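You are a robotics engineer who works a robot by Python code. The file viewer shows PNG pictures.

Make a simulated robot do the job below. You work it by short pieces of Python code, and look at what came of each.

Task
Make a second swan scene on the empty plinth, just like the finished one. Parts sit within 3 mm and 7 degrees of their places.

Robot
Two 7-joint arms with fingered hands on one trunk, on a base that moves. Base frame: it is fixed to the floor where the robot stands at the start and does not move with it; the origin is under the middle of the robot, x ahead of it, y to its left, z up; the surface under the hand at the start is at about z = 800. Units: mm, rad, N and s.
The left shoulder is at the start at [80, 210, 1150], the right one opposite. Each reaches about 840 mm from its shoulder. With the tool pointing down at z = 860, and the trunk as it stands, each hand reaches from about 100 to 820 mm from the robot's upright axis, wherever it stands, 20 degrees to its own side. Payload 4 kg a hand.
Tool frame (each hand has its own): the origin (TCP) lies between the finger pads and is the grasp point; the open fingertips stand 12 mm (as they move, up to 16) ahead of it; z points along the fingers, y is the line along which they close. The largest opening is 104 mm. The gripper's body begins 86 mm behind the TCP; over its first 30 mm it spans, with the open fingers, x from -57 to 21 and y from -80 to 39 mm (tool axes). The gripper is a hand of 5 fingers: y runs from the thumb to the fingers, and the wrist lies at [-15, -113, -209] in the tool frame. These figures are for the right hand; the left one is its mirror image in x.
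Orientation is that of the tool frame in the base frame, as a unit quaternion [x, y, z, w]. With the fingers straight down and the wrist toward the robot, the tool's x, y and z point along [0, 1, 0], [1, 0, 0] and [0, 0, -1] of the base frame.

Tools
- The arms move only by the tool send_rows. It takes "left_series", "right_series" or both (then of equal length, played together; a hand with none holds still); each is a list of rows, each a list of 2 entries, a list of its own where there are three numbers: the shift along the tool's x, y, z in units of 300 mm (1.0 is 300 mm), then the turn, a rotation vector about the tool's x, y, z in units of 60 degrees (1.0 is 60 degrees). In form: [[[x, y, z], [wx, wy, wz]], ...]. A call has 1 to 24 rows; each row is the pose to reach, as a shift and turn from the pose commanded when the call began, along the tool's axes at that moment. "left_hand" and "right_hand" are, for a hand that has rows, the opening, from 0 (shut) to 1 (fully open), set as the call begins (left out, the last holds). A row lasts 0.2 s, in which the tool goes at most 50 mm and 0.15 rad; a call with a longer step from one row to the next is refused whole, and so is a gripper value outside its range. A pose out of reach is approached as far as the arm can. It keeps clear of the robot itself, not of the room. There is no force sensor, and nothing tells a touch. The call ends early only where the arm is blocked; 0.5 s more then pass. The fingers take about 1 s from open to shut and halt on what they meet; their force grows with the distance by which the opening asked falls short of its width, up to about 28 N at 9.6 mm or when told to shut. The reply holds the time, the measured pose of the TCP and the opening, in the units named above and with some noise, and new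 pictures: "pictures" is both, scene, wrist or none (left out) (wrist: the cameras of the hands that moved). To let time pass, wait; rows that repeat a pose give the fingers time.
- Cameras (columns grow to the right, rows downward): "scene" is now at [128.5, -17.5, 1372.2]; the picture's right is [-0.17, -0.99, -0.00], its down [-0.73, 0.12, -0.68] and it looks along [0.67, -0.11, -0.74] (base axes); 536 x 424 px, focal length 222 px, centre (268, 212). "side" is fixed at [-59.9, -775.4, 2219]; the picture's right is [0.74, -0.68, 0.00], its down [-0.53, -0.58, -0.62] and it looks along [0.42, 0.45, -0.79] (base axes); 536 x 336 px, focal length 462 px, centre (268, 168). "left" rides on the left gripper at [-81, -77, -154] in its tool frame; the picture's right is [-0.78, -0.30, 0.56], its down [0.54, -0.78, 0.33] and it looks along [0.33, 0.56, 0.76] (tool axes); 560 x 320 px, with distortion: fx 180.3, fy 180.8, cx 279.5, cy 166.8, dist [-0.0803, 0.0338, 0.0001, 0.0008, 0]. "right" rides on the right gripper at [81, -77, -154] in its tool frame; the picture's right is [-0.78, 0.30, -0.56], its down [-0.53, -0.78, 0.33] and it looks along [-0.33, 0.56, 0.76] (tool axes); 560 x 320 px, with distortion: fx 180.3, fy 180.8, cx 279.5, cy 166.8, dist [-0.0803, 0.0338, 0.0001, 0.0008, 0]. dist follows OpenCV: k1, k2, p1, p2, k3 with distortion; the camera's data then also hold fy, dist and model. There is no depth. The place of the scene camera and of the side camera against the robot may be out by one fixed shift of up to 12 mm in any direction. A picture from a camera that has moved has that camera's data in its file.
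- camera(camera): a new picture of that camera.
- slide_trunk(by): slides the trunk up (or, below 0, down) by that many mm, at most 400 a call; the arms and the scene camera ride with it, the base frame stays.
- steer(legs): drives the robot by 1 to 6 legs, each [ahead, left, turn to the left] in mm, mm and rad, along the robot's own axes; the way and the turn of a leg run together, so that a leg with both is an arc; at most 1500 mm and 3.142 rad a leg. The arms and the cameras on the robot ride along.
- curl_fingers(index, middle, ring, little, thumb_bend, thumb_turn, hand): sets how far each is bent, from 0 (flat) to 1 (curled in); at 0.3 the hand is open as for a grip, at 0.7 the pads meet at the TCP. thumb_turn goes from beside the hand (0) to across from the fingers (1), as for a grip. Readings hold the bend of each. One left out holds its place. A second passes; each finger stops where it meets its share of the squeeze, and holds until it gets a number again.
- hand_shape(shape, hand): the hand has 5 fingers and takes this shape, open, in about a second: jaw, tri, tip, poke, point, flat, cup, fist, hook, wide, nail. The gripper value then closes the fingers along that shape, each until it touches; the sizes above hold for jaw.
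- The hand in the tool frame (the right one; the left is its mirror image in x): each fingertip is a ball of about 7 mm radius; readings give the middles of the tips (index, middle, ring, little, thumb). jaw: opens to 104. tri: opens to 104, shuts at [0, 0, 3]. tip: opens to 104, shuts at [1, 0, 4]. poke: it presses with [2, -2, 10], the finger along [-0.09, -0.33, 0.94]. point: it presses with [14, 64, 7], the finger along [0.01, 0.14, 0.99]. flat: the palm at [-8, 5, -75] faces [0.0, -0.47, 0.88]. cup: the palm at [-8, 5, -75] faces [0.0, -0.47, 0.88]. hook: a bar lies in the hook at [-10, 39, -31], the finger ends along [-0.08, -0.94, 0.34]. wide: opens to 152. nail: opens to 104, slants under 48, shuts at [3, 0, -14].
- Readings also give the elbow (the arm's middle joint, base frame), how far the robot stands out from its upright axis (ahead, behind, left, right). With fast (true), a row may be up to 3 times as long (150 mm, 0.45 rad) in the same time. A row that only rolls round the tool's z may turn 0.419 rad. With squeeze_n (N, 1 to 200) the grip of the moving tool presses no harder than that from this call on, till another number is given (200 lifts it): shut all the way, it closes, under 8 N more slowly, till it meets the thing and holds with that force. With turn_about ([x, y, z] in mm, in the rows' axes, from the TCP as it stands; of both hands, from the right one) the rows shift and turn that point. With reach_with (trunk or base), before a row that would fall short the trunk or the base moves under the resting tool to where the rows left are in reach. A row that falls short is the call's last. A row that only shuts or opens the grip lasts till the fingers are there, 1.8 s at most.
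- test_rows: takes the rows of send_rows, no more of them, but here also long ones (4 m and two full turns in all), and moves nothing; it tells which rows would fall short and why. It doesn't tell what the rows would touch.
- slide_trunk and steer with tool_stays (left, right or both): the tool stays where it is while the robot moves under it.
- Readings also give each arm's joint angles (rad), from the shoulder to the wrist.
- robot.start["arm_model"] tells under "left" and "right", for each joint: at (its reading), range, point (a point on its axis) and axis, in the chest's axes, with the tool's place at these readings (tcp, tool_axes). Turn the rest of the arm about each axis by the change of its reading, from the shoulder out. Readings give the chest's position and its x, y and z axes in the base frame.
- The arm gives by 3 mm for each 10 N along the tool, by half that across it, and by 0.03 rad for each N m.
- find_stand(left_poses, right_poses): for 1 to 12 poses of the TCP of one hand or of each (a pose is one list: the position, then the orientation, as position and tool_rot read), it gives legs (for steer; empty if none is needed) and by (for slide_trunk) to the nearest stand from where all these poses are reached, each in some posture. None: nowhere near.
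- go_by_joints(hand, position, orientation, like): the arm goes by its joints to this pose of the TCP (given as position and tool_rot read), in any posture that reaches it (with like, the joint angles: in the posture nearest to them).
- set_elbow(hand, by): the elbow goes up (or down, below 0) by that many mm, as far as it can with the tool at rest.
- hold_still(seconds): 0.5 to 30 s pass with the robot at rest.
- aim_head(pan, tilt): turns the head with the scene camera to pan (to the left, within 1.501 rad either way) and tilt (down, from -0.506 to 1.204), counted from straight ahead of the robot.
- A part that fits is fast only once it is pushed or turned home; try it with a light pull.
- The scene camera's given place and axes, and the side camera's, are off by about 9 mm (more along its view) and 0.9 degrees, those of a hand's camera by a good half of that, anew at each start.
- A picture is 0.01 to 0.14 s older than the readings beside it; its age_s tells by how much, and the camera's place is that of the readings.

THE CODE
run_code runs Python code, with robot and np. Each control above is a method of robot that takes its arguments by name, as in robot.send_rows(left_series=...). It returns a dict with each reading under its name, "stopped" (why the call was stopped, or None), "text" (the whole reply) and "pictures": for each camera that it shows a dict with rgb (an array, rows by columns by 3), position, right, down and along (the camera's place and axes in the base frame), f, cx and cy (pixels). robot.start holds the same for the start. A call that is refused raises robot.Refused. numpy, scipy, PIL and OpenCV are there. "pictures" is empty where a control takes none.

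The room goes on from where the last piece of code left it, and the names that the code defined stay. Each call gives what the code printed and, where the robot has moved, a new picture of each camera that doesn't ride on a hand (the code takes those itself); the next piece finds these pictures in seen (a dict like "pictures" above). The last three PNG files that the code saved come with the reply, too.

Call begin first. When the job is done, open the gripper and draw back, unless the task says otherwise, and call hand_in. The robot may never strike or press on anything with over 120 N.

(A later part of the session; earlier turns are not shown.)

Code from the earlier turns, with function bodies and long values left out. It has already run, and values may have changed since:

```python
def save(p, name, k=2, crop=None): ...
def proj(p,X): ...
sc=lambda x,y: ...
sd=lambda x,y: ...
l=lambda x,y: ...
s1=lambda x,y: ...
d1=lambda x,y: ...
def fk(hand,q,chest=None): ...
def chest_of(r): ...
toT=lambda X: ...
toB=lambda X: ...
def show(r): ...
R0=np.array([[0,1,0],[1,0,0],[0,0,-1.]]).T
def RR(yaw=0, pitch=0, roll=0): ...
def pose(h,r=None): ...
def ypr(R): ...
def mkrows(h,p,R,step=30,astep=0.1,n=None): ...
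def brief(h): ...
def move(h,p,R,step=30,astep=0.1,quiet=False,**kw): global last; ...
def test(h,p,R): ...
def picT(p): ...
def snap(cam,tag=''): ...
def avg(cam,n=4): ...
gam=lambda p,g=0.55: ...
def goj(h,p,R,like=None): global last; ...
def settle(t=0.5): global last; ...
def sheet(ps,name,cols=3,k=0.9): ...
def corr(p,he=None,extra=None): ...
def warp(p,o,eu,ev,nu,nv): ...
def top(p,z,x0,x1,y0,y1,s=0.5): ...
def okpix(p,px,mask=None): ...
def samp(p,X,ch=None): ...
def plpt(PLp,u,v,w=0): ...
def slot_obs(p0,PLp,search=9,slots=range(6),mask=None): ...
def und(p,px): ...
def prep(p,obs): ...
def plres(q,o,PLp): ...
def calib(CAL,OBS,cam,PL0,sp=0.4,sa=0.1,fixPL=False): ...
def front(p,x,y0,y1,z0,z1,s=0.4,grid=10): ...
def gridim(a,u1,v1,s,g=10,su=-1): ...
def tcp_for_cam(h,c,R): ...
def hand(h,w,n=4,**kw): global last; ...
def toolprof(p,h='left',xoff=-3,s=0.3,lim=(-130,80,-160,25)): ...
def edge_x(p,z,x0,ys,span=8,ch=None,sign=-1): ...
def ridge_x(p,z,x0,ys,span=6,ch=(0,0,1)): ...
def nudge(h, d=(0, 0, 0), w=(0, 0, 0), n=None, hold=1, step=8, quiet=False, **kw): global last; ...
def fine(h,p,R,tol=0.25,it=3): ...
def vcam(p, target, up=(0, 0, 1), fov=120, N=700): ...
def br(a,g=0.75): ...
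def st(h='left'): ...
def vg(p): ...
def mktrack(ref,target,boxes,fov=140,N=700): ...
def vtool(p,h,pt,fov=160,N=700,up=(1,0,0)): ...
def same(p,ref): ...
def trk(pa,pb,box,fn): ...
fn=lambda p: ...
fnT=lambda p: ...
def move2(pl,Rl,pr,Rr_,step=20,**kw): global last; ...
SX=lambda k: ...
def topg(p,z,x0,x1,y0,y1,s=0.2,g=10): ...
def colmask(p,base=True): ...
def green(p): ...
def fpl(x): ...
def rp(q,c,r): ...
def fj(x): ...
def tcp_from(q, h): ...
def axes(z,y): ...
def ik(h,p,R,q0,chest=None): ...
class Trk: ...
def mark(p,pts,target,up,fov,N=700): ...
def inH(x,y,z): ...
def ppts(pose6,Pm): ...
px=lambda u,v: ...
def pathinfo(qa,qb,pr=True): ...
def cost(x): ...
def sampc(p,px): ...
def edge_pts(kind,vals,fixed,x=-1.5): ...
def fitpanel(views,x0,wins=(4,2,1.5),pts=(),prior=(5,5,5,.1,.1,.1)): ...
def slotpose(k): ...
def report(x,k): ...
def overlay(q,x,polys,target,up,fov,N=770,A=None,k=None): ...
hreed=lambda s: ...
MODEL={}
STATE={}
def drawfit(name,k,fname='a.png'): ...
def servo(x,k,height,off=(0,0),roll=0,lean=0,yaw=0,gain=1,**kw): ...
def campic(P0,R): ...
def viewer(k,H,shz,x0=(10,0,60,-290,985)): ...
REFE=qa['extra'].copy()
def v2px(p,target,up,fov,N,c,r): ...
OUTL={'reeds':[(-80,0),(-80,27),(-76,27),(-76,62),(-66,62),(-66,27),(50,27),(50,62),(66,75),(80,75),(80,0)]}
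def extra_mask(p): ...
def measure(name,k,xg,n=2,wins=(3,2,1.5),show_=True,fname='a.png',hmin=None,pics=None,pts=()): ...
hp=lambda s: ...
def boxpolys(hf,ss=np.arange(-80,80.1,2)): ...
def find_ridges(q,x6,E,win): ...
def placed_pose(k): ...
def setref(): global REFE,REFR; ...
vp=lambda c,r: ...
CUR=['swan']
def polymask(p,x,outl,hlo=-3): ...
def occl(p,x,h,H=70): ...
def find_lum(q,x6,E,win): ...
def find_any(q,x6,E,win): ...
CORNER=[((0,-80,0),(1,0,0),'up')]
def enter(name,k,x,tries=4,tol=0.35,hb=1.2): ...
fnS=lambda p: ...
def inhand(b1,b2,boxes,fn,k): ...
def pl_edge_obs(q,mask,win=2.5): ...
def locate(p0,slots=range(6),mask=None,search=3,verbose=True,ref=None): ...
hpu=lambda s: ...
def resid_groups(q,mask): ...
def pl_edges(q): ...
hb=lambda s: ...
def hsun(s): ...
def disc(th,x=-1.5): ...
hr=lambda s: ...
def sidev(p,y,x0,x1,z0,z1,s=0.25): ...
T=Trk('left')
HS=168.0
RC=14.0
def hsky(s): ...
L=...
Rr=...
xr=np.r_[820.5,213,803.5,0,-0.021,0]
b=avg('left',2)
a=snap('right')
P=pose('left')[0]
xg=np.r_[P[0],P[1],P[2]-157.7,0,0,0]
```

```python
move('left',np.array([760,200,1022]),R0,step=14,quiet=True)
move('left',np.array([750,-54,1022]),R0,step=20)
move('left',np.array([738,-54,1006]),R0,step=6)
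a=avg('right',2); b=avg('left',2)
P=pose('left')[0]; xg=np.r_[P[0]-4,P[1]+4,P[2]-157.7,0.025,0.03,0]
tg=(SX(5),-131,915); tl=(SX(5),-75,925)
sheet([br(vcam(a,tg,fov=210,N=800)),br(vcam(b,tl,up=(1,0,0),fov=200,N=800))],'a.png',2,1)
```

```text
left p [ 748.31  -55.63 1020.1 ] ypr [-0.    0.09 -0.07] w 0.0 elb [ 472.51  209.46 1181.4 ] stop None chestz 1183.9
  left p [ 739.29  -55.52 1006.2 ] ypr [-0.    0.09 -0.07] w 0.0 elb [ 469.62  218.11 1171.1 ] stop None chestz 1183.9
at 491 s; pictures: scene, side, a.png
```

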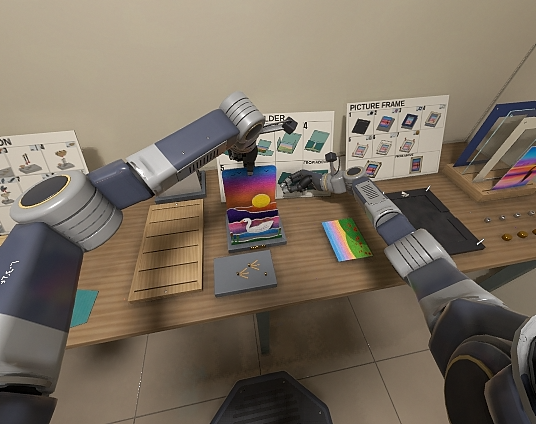

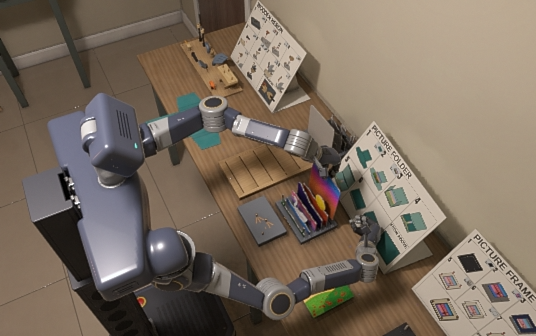

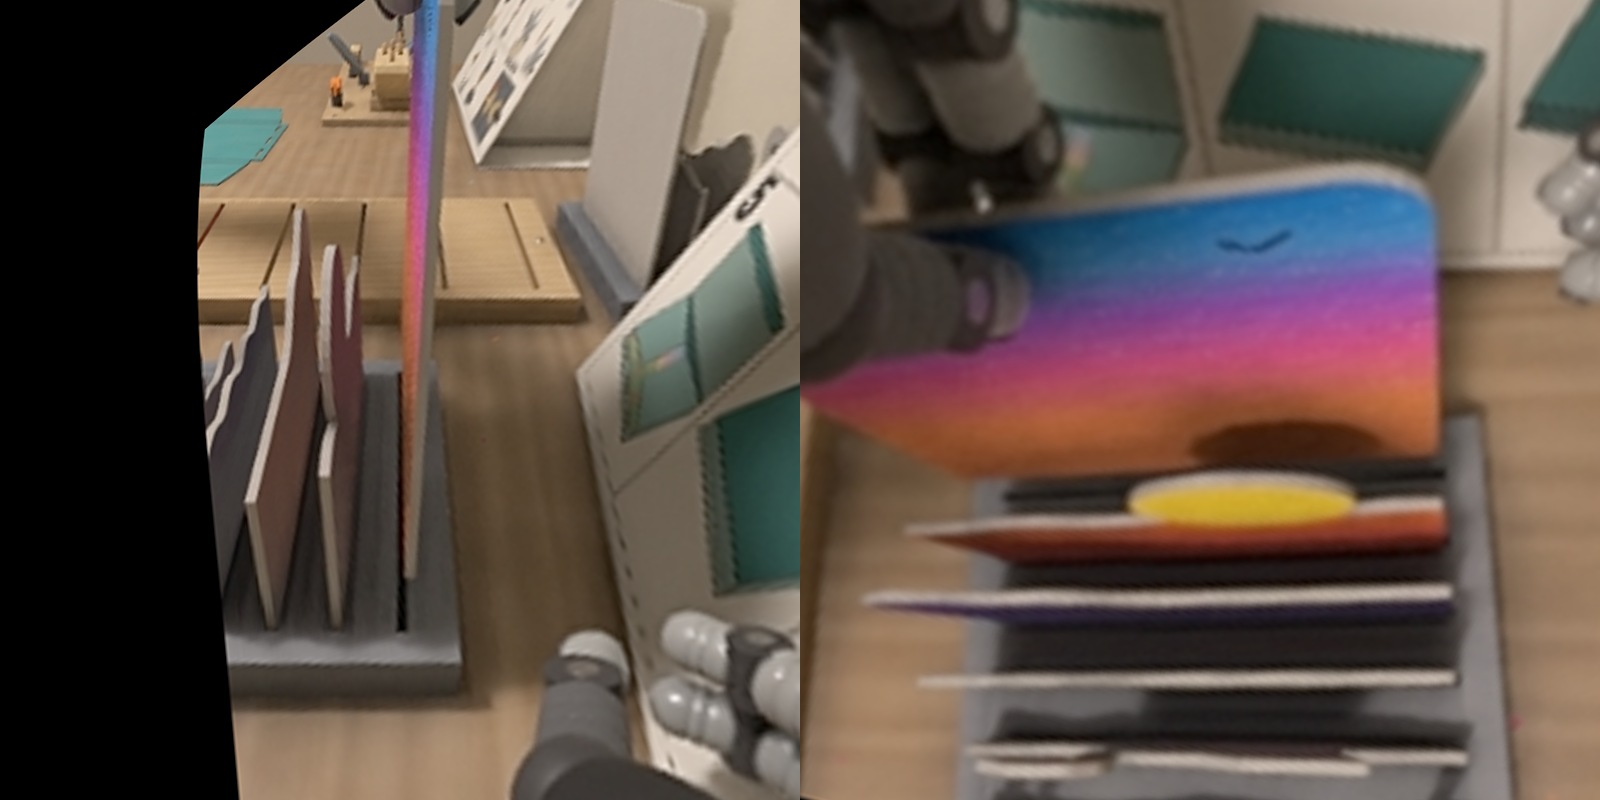

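```python
MODEL['sky']['left']=edge_pts('bottom',np.r_[np.arange(-77,-60,3.),np.arange(22,78,3.)],0)+edge_pts('right',np.arange(6,150,5.),-80)+edge_pts('top',np.arange(-64,-6,3.),hsky)+edge_pts('left',np.arange(5,60,5.),80)
pts=[('right',(0,-80,0),v2px(a,tg,(0,0,1),210,800,411,578)),
     ('left',(-1.5,-80,0),v2px(b,tl,(1,0,0),200,800,1440-800,456)),('left',(-1.5,80,0),v2px(b,tl,(1,0,0),200,800,960-800,478))]
x=measure('sky',5,xg,pics=(b,a),wins=(4,3,2,1.5),pts=pts)
for qq,Pm,n,o in STATE['A']:
    r=((proj(qq,ppts(x,Pm))-o)*n).sum(1); print(qq['cam'],[(int(p[1]),int(p[2]),round(float(v),1)) for p,v in zip(Pm,r)])
```

```text
locate right slots 0 edges 17 0.07 [ 0.55 -0.26 -1.17 -0.04 -0.02 -0.02]
  locate left slots 0 edges 37 0.06 [ 0.56  1.24 -1.18  0.07 -0.08 -0.08]
  n [85, 34] med px [0.07, 0.21] sd [0.06 0.12 0.2 ] [0.07 0.05 0.05]
  vs slot: left end [ 1.73 81.65 28.3 ] mid [ 1.97  1.68 26.28] right end [  2.22 -78.3   24.26] | roll,lean,yaw [1.44 2.1  0.2 ]
left [(-77, 0, -0.2), (-74, 0, -0.1), (-71, 0, -0.2), (-68, 0, -0.2), (-65, 0, -0.2), (-62, 0, -0.2), (22, 0, 0.1), (25, 0, 0.1), (28, 0, 0.1), (31, 0, 0.1), (34, 0, 0.2), (37, 0, 0.2), (40, 0, 0.1), (43, 0, 0.1), (46, 0, 0.1), (49, 0, 0.1), (52, 0, 0.0), (55, 0, -0.1), (58, 0, -0.1), (61, 0, 0.0), (64, 0, -0.1), (67, 0, -0.1), (70, 0, -0.2), (73, 0, -0.1), (76, 0, -0.1), (-80, 6, -0.1), (-80, 11, -0.1), (-80, 16, -0.1), (-80, 21, -0.0), (-80, 26, -0.0), (-80, 31, -0.0), (-80, 36, -0.0), (-80, 41, -0.0), (-80, 46, -0.0), (-80, 51, 0.1), (-80, 56, -0.0), (-80, 61, -0.1), (-80, 66, -0.1), (-80, 71, -0.1), (-80, 76, -0.1), (-80, 81, -0.1), (-80, 86, -0.0), (-80, 91, -0.0), (-80, 96, -0.0), (-80, 101, -0.0), (-80, 106, -0.0), (-80, 111, 0.1), (-80, 116, -0.0), (-80, 121, -0.1), (-80, 126, 0.1), (-80, 131, 0.1),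 (-80, 136, 0.1), (-80, 141, 0.1), (-80, 146, -0.1), (-64, 168, 0.1), (-61, 168, 0.0), (-58, 168, 0.0), (-55, 168, 0.1), (-52, 168, 0.0), (-49, 168, 0.1), (-46, 168, 0.1), (-43, 168, 0.0), (-40, 168, 0.0), (-37, 168, -0.1), (-34, 168, -0.1), (-31, 168, 0.0), (-28, 168, 0.0), (-25, 168, 0.0), (-22, 168, 0.1), (-19, 168, 0.1), (-16, 168, 0.0), (-13, 168, 0.1), (-10, 168, 0.1), (-7, 168, 0.1), (80, 5, -0.1), (80, 10, -0.0), (80, 15, 0.0), (80, 20, 0.0), (80, 25, 0.0), (80, 30, 0.1), (80, 35, 0.1), (80, 40, 0.1), (80, 45, 0.1), (80, 50, 0.1), (80, 55, 0.1)]
right [(-80, 4, -0.4), (-80, 8, -0.2), (-80, 12, -0.1), (-80, 16, 0.1), (-80, 20, 0.1), (-80, 24, 0.1), (-80, 28, 0.1), (-80, 32, 0.2), (-80, 36, -0.1), (-80, 40, -0.3), (-80, 44, -0.3), (-80, 48, -0.2), (-80, 52, -0.1), (-80, 56, 0.1), (-80, 60, 0.4), (-80, 64, 0.2), (-80, 68, 0.6), (-80, 72, 0.6), (-80, 76, 0.8), (-80, 82, -1.4), (-80, 87, -0.2), (-80, 97, 0.1), (-80, 102, 0.4), (-80, 107, 0.6), (-80, 112, -0.1), (-80, 117, 1.3), (-80, 122, 1.5), (-80, 127, 1.5), (-80, 0, 0.2), (-80, 0, 0.2), (-80, 0, 0.2), (-80, 0, 0.2), (-80, 0, 0.2), (-80, 0, 0.2)]
at 491 s; pictures: a.png
```

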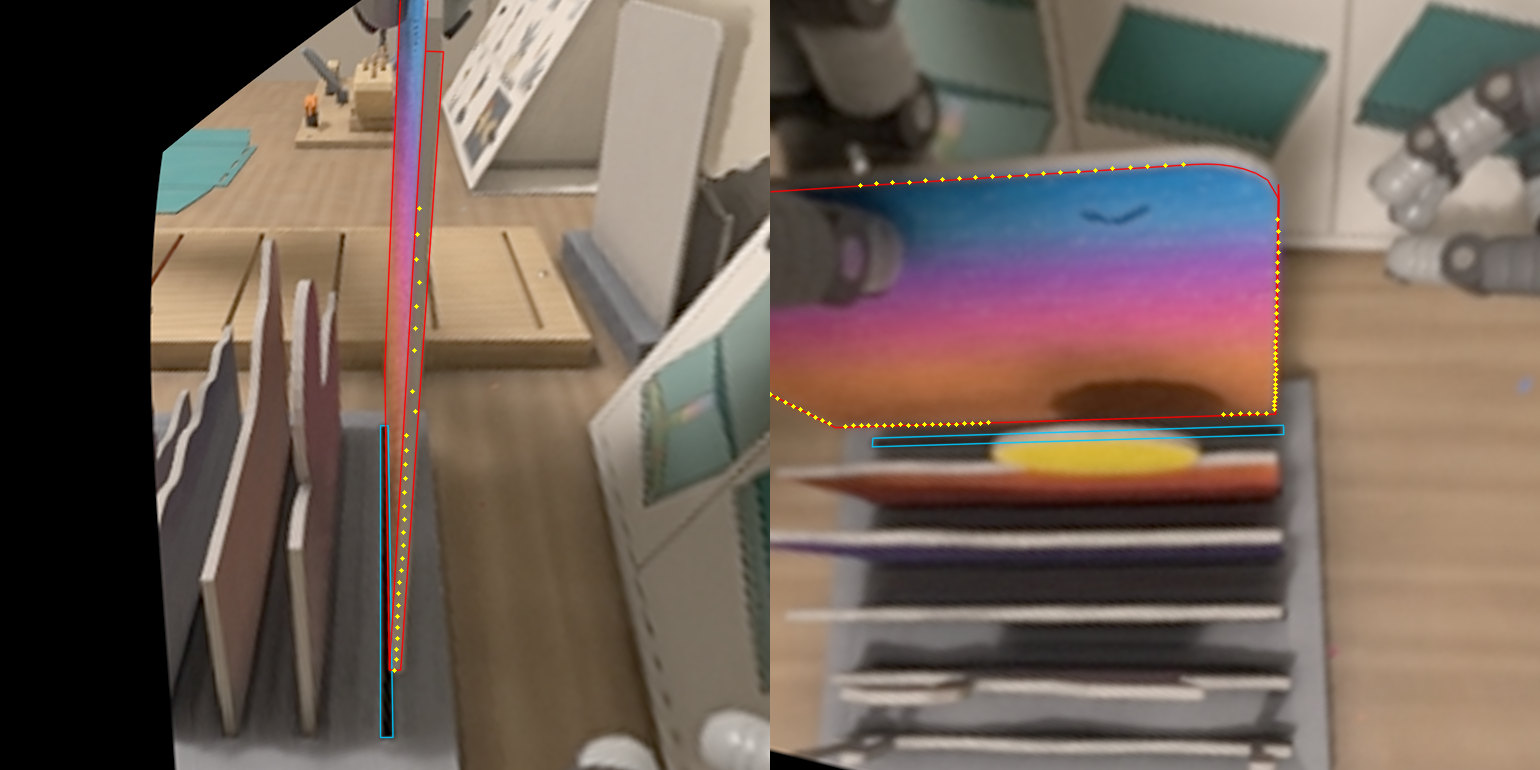

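```python
xg=servo(x,5,8,step=5,hold=2); x=measure('sky',5,xg)
qq,Pm,n,o=STATE['A'][1]; r=((proj(qq,ppts(x,Pm))-o)*n).sum(1); print([(int(p[1]),int(p[2]),round(float(v),1)) for p,v in zip(Pm,r)])
save(overlay(STATE['qa'],x,MODEL['sky']['polys'],(SX(5),-131,835),(0,0,1),70,k=5),'b.png',1)
```

```text
move [ -7.76   2.28 -18.07] [-1.44 -2.1  -0.2 ]
  left p [730.73 -51.66 988.6 ] ypr [-0.6   1.89 -1.3 ] w 0.0 elb [ 469.72  237.47 1161.3 ] stop None chestz 1183.6
  locate right slots 0 edges 29 0.09 [ 0.49  0.    0.09  0.   -0.02 -0.02]
  locate left slots 0 edges 38 0.07 [ 0.25  0.53 -0.63  0.03 -0.04 -0.07]
  n [84, 34] med px [0.09, 0.07] sd [0.08 0.11 0.15] [0.07 0.04 0.06]
  vs slot: left end [-1.31 81.34 10.04] mid [-2.26  1.35  9.64] right end [ -3.2  -78.64   9.25] | roll,lean,yaw [ 0.29  0.61 -0.68]
[(-80, 4, 0.0), (-80, 8, 0.1), (-80, 12, 0.0), (-80, 16, 0.1), (-80, 20, 0.0), (-80, 24, 0.1), (-80, 28, 0.1), (-80, 32, 0.1), (-80, 36, 0.1), (-80, 40, 0.1), (-80, 44, 0.0), (-80, 48, 0.1), (-80, 52, -0.0), (-80, 56, -0.1), (-80, 60, -0.0), (-80, 64, 0.0), (-80, 68, 0.1), (-80, 72, 0.0), (-80, 76, 0.1), (-80, 102, 0.1), (-80, 112, 0.1), (-80, 117, -0.0), (-80, 122, -0.1), (-80, 127, -0.2), (-80, 132, -0.3), (-80, 137, -0.2), (-80, 142, -0.1), (-80, 147, -0.1), (-80, 0, -0.0), (-80, 0, -0.0), (-80, 0, -0.0), (-80, 0, -0.0), (-80, 0, -0.0), (-80, 0, -0.0)]
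at 493 s; pictures: scene, side, a.png, b.png
```

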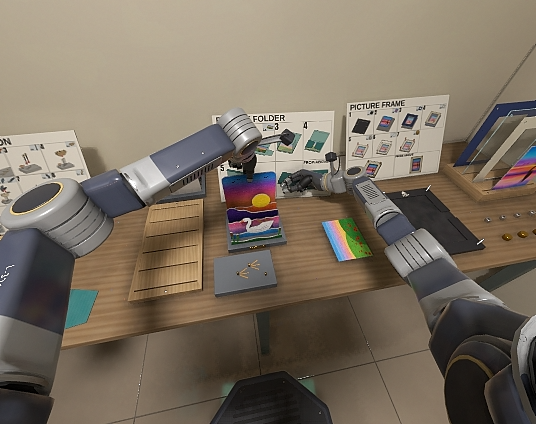

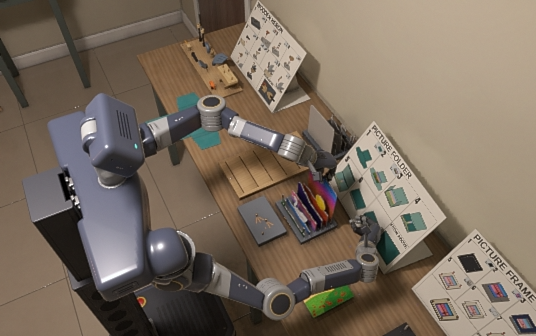

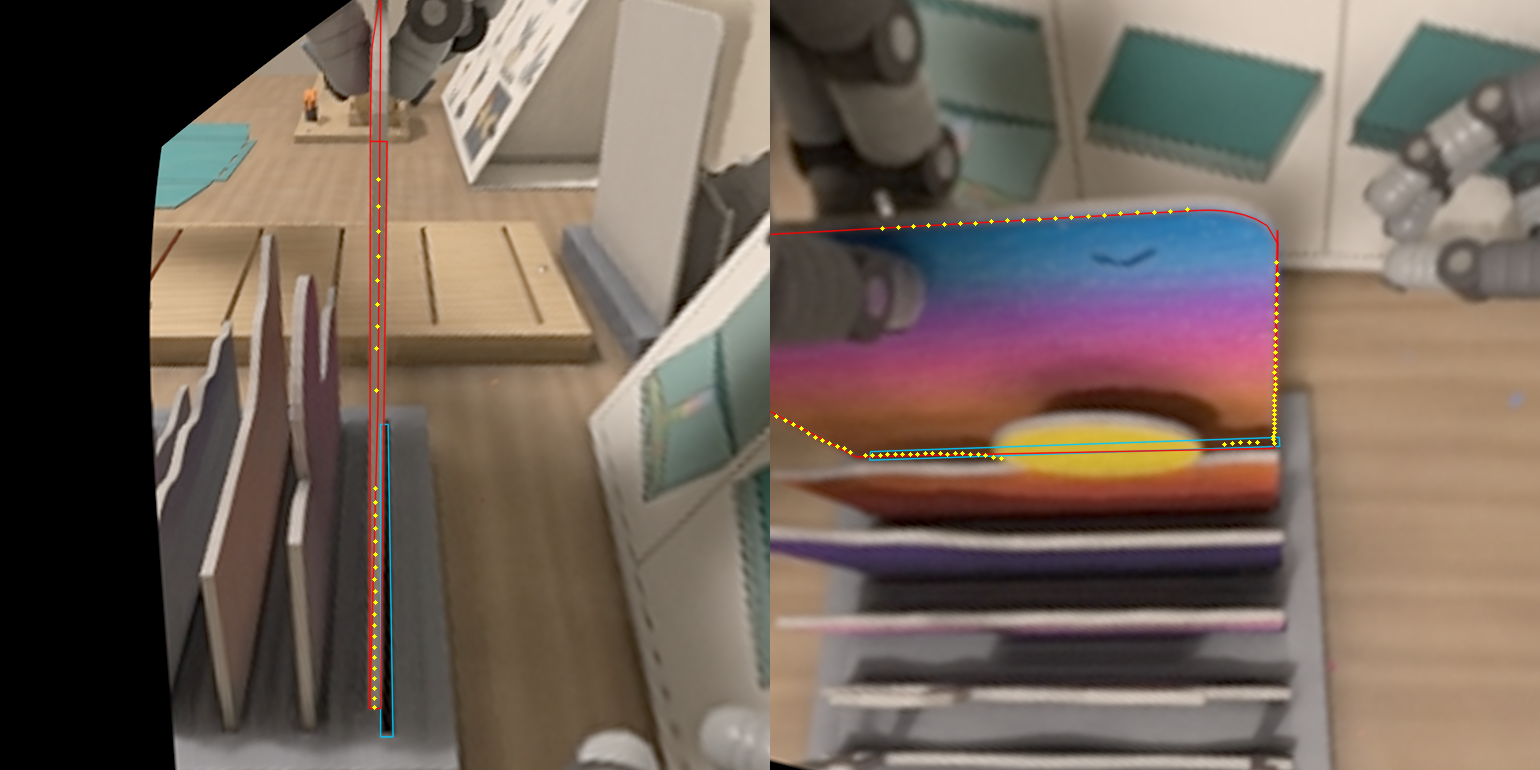

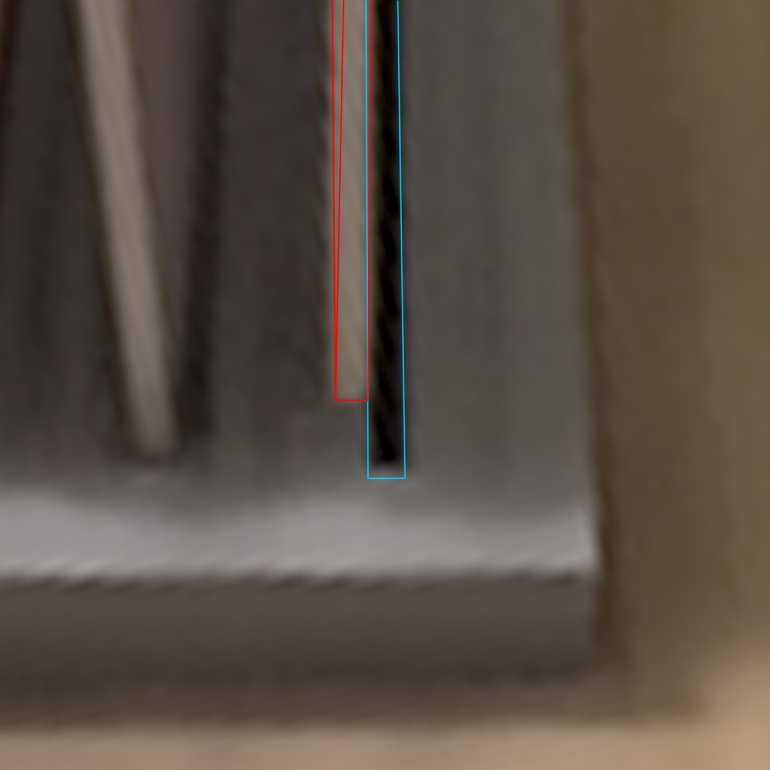

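```python
REFE=REFE+np.r_[0.45,-0.4,-1.1,0,0,0]
MODEL['sky']['left']=edge_pts('right',np.arange(16,150,5.),-80)+edge_pts('top',np.arange(-64,-6,3.),hsky)+edge_pts('left',np.arange(14,66,4.),80)
x=measure('sky',5,x,pics=(STATE['b'],STATE['a']),show_=False)
save(overlay(STATE['qa'],x,MODEL['sky']['polys'],(SX(5),-131,835),(0,0,1),70,k=5),'b.png',1)
xg=servo(x,5,3.5,step=2,hold=2); x=measure('sky',5,xg)
save(overlay(STATE['qa'],x,MODEL['sky']['polys'],(SX(5),-131,835),(0,0,1),70,k=5),'c.png',1)
```

```text
locate right slots 0 edges 30 0.07 [ 0.32 -0.16 -0.53 -0.03 -0.01 -0.01]
  locate left slots 0 edges 38 0.07 [ 0.25  0.53 -0.63  0.03 -0.04 -0.07]
  n [60, 34] med px [0.06, 0.09] sd [0.09 0.13 0.18] [0.08 0.05 0.05]
  vs slot: left end [-1.92 81.25  9.46] mid [-2.51  1.25  9.13] right end [ -3.11 -78.75   8.81] | roll,lean,yaw [ 0.23  0.72 -0.42]
  move [ 0.56 -0.6  -5.61] [-0.23 -0.72  0.42]
  left p [731.97 -52.06 983.6 ] ypr [-0.03  2.78 -1.27] w 0.0 elb [ 466.46  238.06 1160.9 ] stop None chestz 1183.6
  locate right slots 0 edges 29 0.10 [ 0.2   0.    0.04 -0.   -0.01  0.  ]
  locate left slots 0 edges 38 0.08 [-0.03  0.73 -0.63  0.05  0.   -0.08]
  n [60, 33] med px [0.06, 0.05] sd [0.09 0.14 0.19] [0.08 0.05 0.05]
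  vs slot: left end [ 2.05 81.26  4.3 ] mid [1.25 1.26 4.07] right end [  0.44 -78.73   3.85] | roll,lean,yaw [ 0.16 -0.52 -0.58]
at 494 s; pictures: scene, side, b.png, a.png, c.png
```

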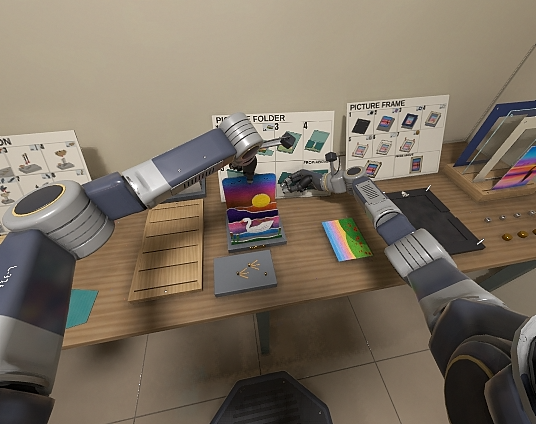

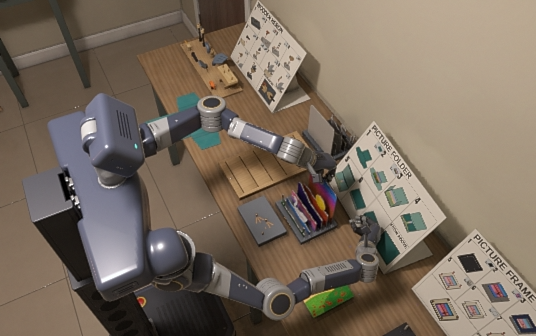

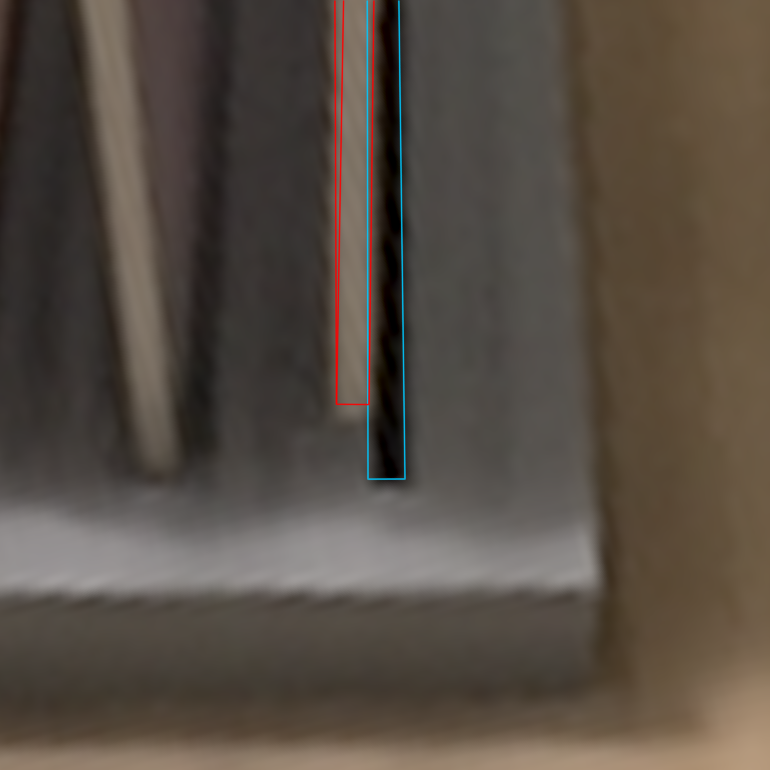

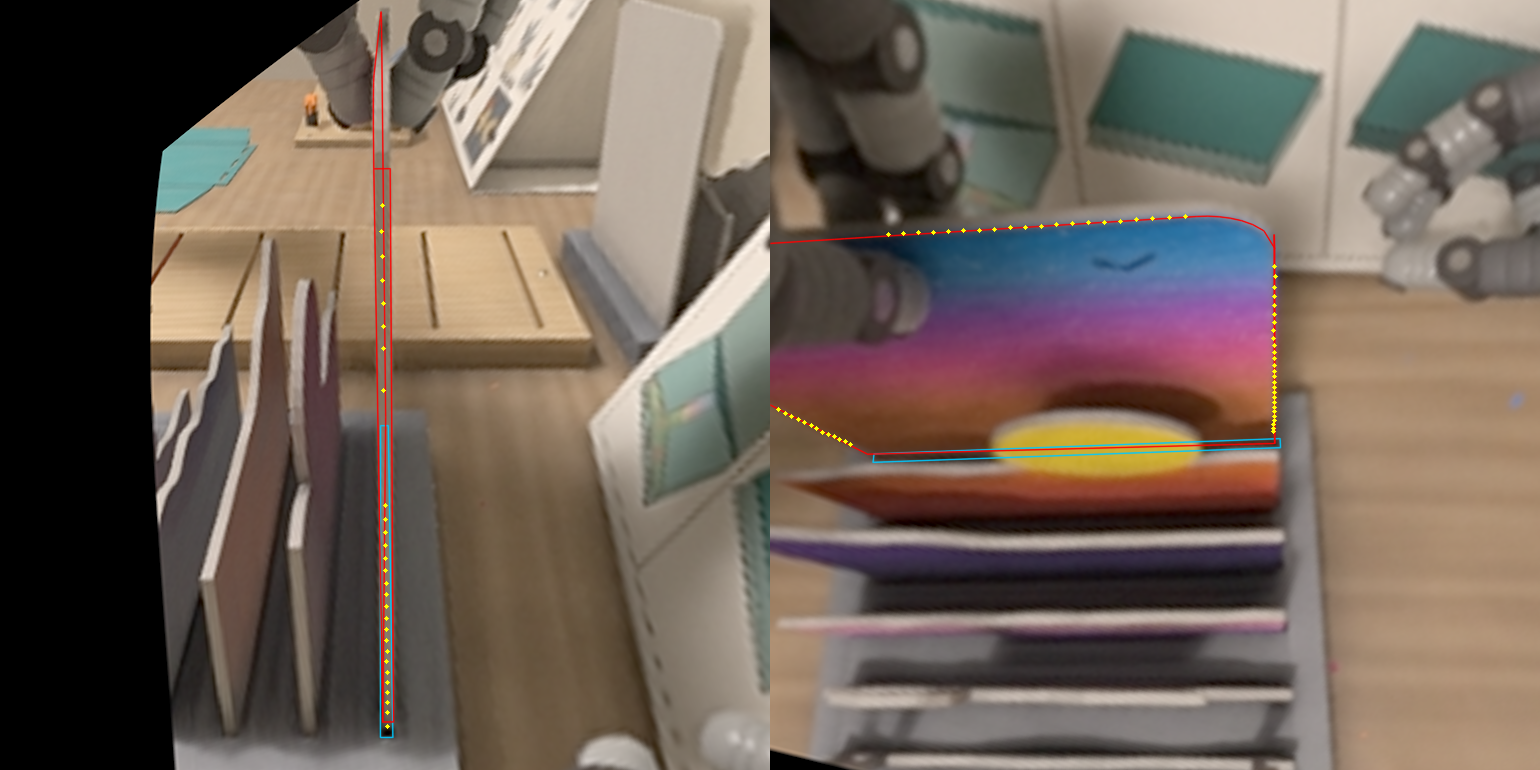

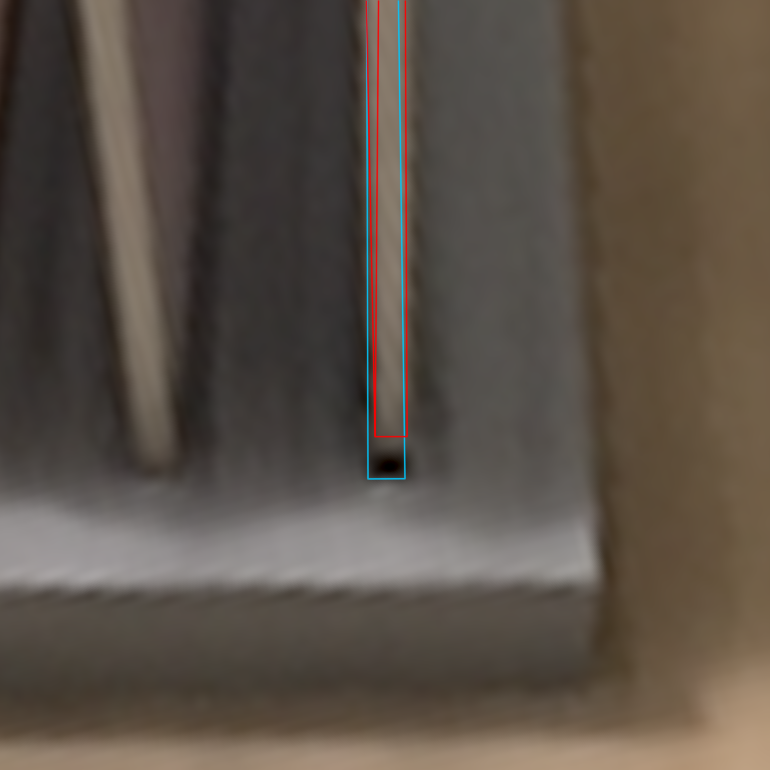

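```python
xg=servo(x,5,4.0,roll=0.9,lean=-0.5,step=1.5,hold=1); x=measure('sky',5,xg,wins=(2.5,1.5))
save(overlay(STATE['qa'],x,MODEL['sky']['polys'],(SX(5),-131,835),(0,0,1),70,k=5),'c.png',1)
```

```text
move [-1.18 -3.3  -0.11] [0.74 0.01 0.58]
  left p [729.73 -55.34 981.1 ] ypr [ 0.3   2.62 -0.73] w 0.0 elb [ 471.18  228.34 1160.5 ] stop None chestz 1183.6
  locate right slots 0 edges 30 0.07 [ 0.16 -0.15 -0.5  -0.02 -0.01 -0.01]
  locate left slots 0 edges 39 0.09 [-0.2   2.19 -1.15  0.05  0.02 -0.01]
  n [60, 32] med px [0.05, 0.08] sd [0.09 0.14 0.21] [0.08 0.05 0.05]
  vs slot: left end [ 0.67 79.49  4.78] mid [ 0.41 -0.5   3.68] right end [  0.15 -80.49   2.59] | roll,lean,yaw [ 0.78 -0.71 -0.19]
at 495 s; pictures: scene, side, a.png, c.png
```

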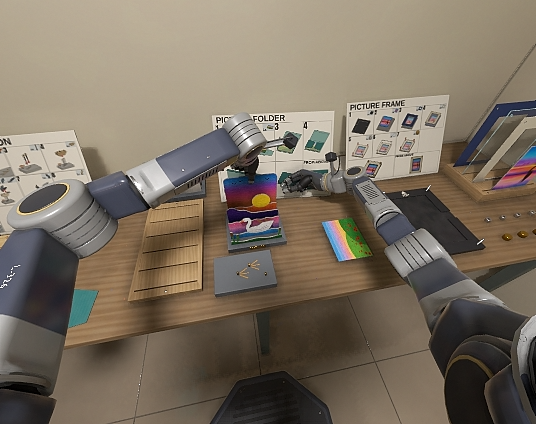

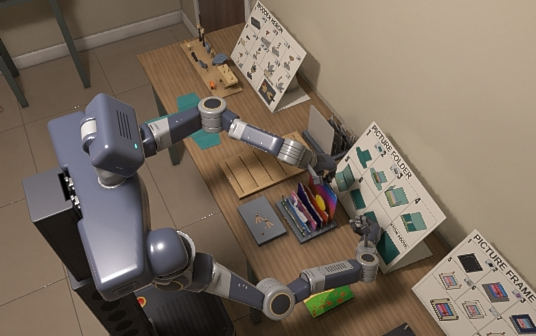

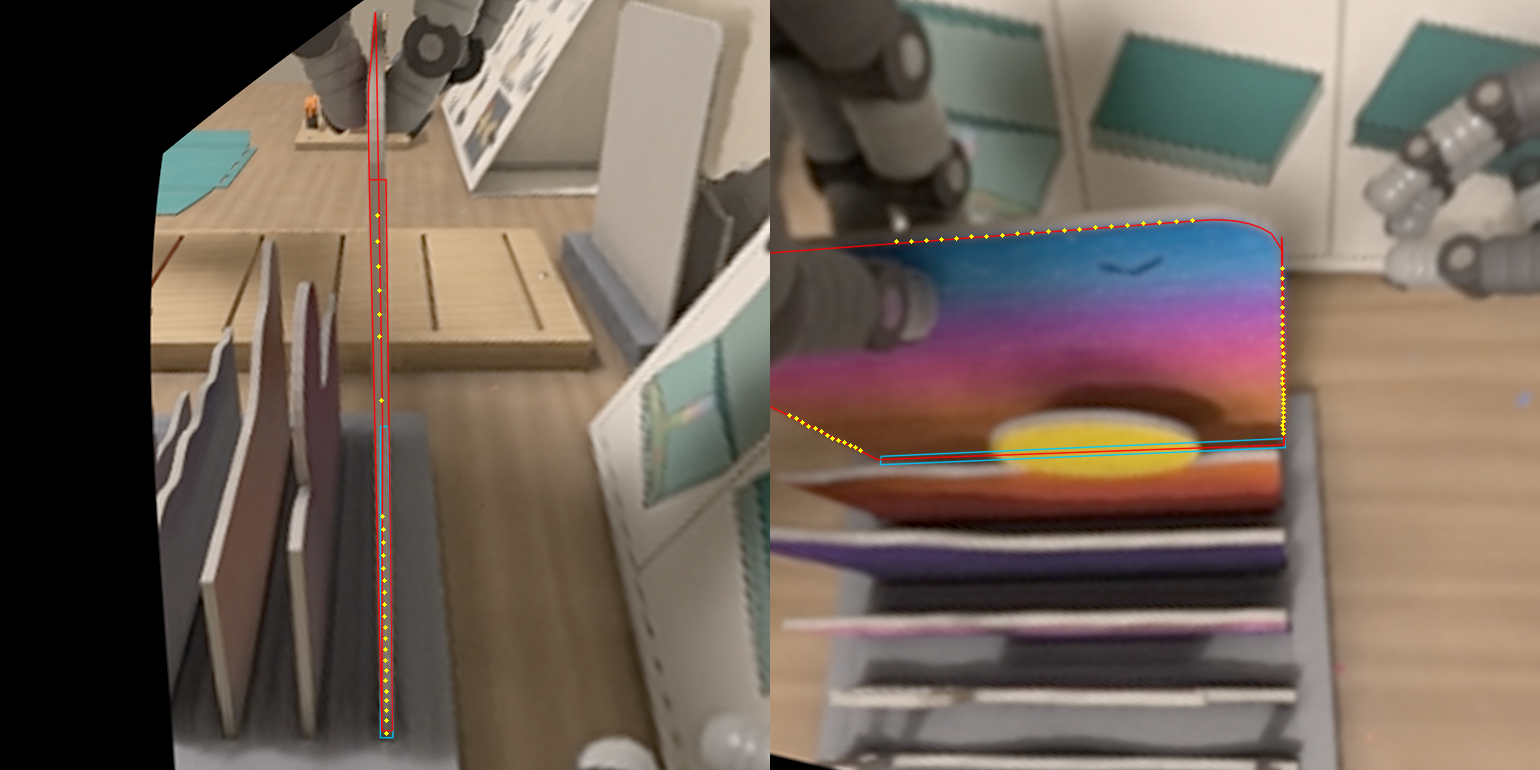

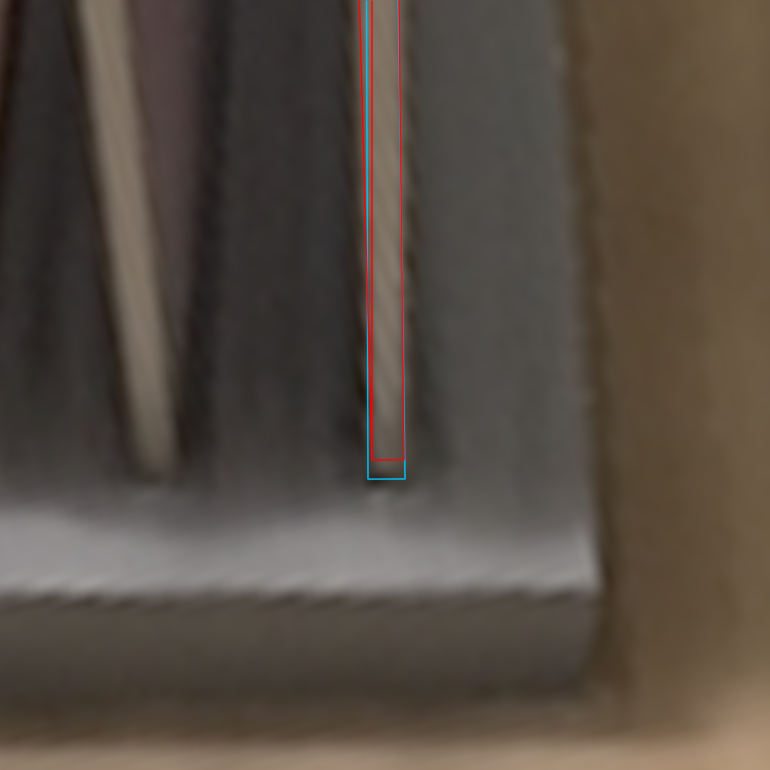

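```python
nudge('left',(-0.1,0.4,-6),step=1,hold=1)
x=measure('sky',5,x+np.r_[-0.1,0.4,-6,0,0,0],wins=(2.5,1.5),hmin=5)
save(overlay(STATE['qa'],x,MODEL['sky']['polys'],(SX(5),-131,835),(0,0,1),70,k=5),'c.png',1)
```

```text
left p [729.5  -54.47 977.7 ] ypr [ 0.37  2.7  -0.64] w 0.0 elb [ 472.35  230.2  1158.  ] stop None chestz 1183.6
  locate right slots 0 edges 30 0.10 [ 0.15 -0.16 -0.56 -0.02 -0.01 -0.02]
  locate left slots 0 edges 37 0.05 [-0.6   0.93 -0.39  0.06  0.08 -0.07]
  n [60, 24] med px [0.07, 0.04] sd [0.09 0.14 0.2 ] [0.08 0.05 0.05]
  vs slot: left end [ 0.61 79.91 -1.79] mid [ 0.66 -0.08 -3.01] right end [  0.71 -80.07  -4.23] | roll,lean,yaw [ 0.88 -0.8   0.03]
at 497 s; pictures: scene, side, a.png, c.png
```

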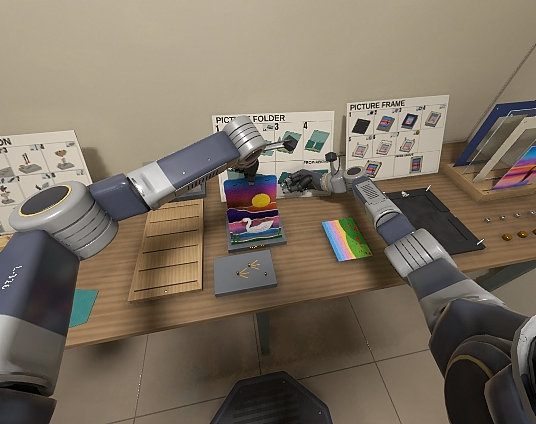

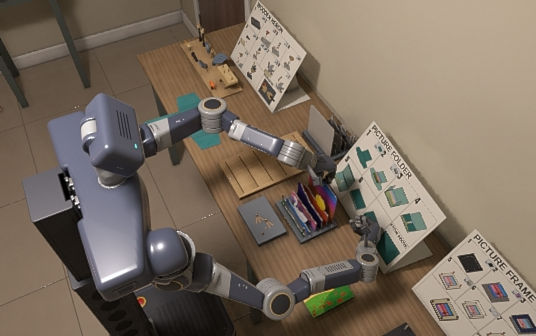

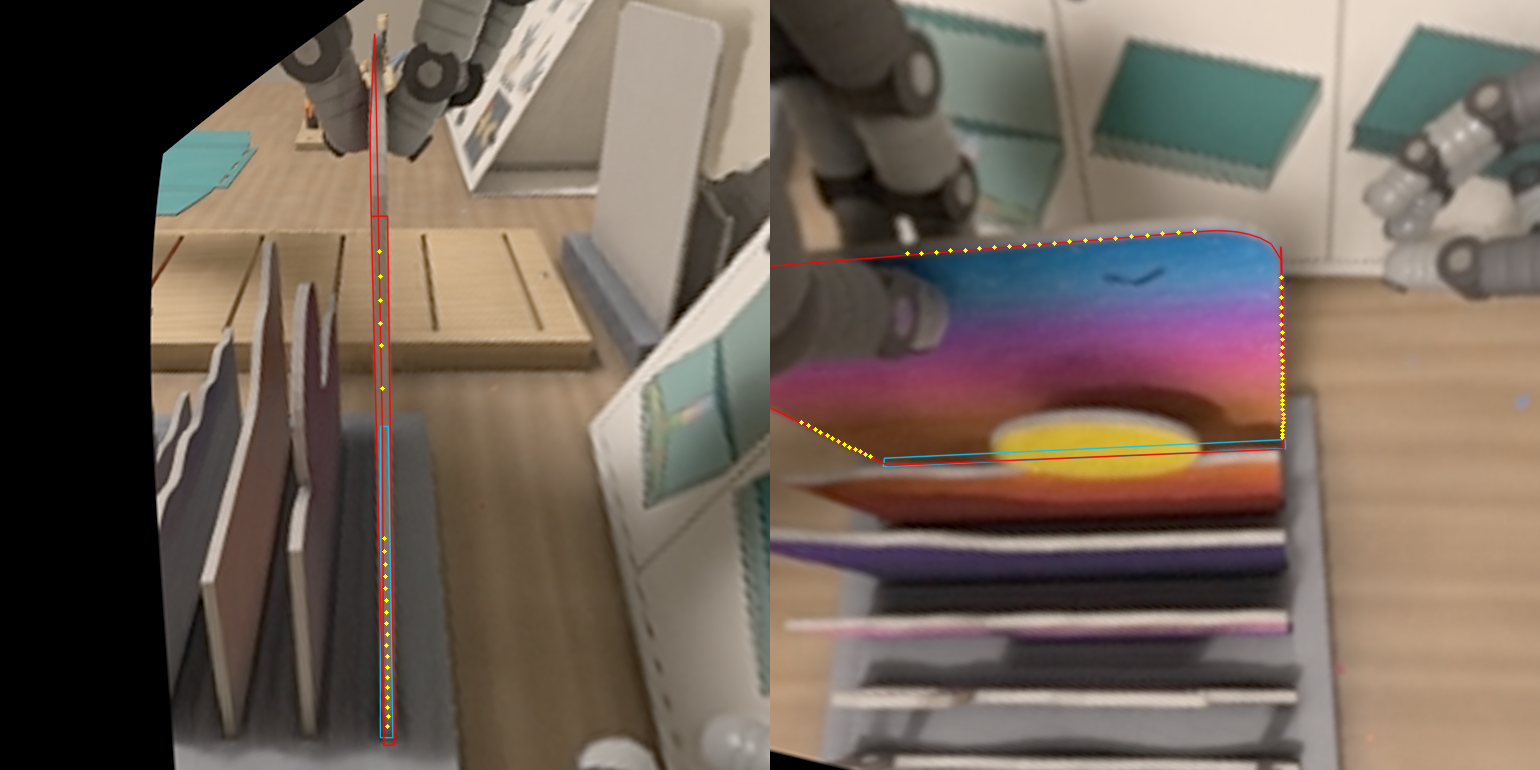

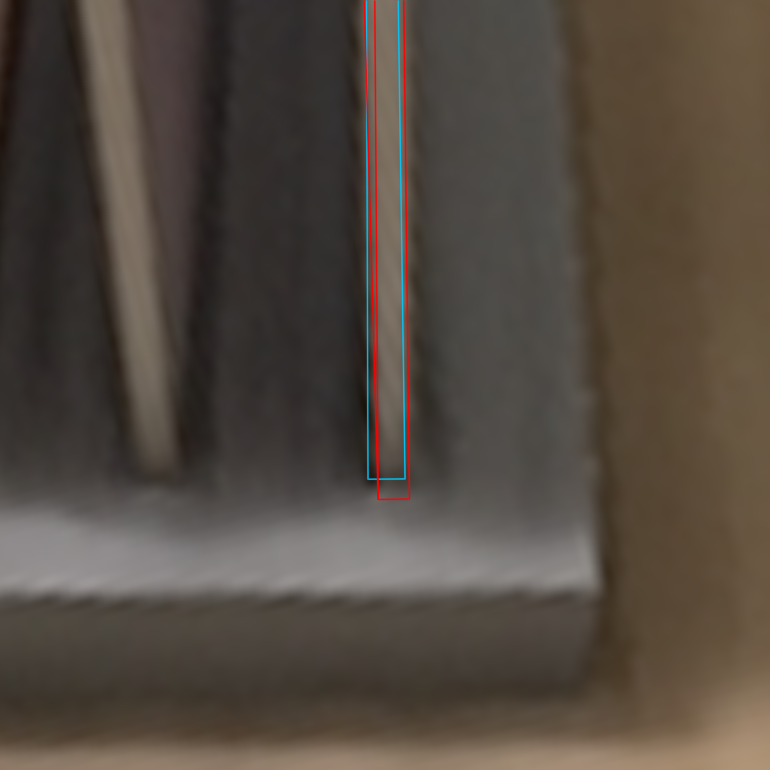

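```python
nudge('left',(0.3,0.5,-3),w=(-0.2,0,0),step=1,hold=0)
nudge('left',(0.8,1.4,-3.5),w=(-0.5,0.2,0),step=1,hold=1)
x=measure('sky',5,x+np.r_[0,0,-6.5,-0.012,0.007,0],wins=(2.5,1.5),hmin=18)
```

```text
left p [730.16 -55.02 973.8 ] ypr [ 0.37  2.7  -0.64] w 0.0 elb [ 470.27  231.82 1154.6 ] stop None chestz 1183.6
  left p [731.18 -52.58 968.6 ] ypr [ 0.36  2.53 -1.24] w 0.0 elb [ 469.71  233.95 1151.8 ] stop None chestz 1183.6
  locate right slots 0 edges 29 0.10 [ 0.1   0.    0.02  0.   -0.   -0.01]
  locate left slots 0 edges 36 0.11 [-1.62  0.13 -0.37 -0.02  0.15 -0.08]
  n [57, 21] med px [0.06, 0.06] sd [0.1  0.15 0.22] [0.08 0.06 0.05]
  vs slot: left end [ 1.26 79.75 -8.92] mid [ 0.55 -0.25 -8.75] right end [ -0.17 -80.25  -8.59] | roll,lean,yaw [-0.12 -0.37 -0.51]
at 500 s; pictures: scene, side, a.png
```

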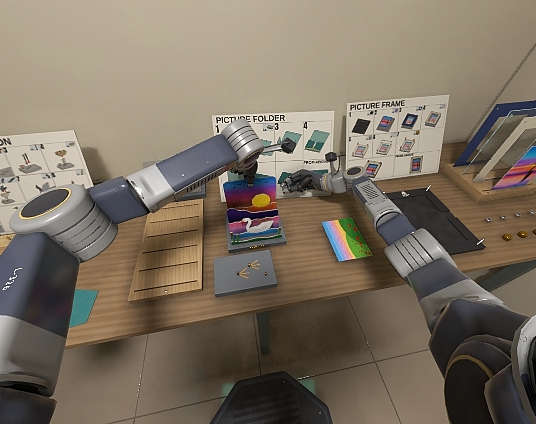

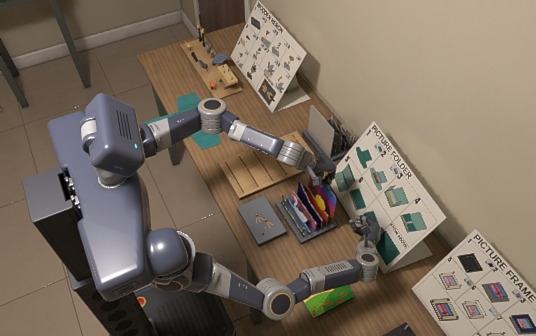

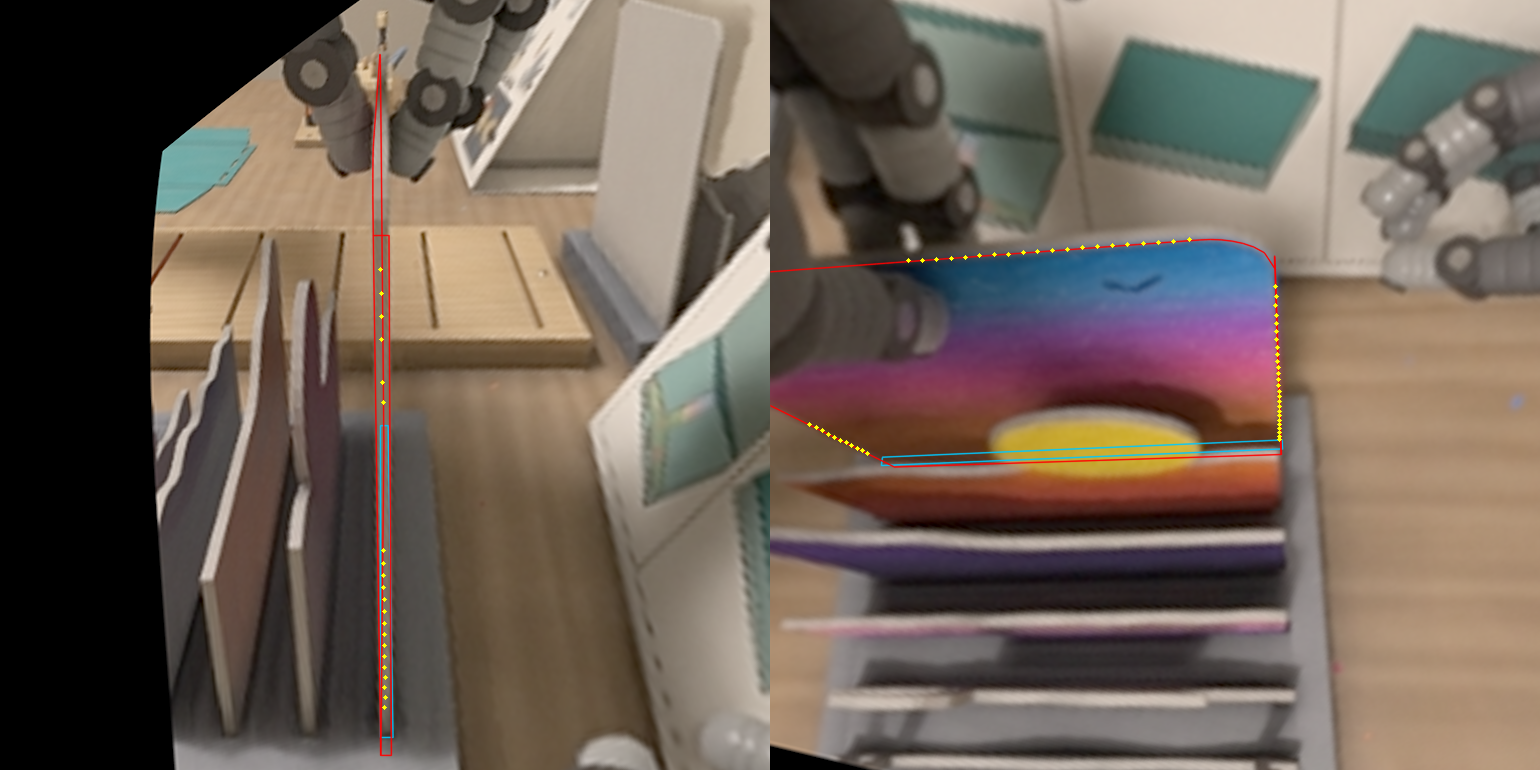

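```python
nudge('left',(0.8,0,-3.0),step=1,hold=1)
x=measure('sky',5,x+np.r_[0,0,-3,0,0.004,0],wins=(2.5,1.5),hmin=20)
```

```text
left p [732.61 -52.51 967.2 ] ypr [ 0.36  2.53 -1.24] w 0.0 elb [ 470.06  233.01 1152.9 ] stop None chestz 1183.7
  locate right slots 0 edges 30 0.10 [ 0.16 -0.12 -0.39 -0.02 -0.01  0.  ]
  locate left slots 0 edges 37 0.11 [-0.71  0.7  -0.34  0.05  0.08 -0.09]
  n [57, 19] med px [0.07, 0.04] sd [0.11 0.15 0.23] [0.08 0.07 0.05]
  vs slot: left end [  1.37  80.19 -11.89] mid [  0.67   0.19 -11.97] right end [ -0.04 -79.81 -12.04] | roll,lean,yaw [ 0.05 -0.11 -0.51]
at 501 s; pictures: scene, side, a.png
```

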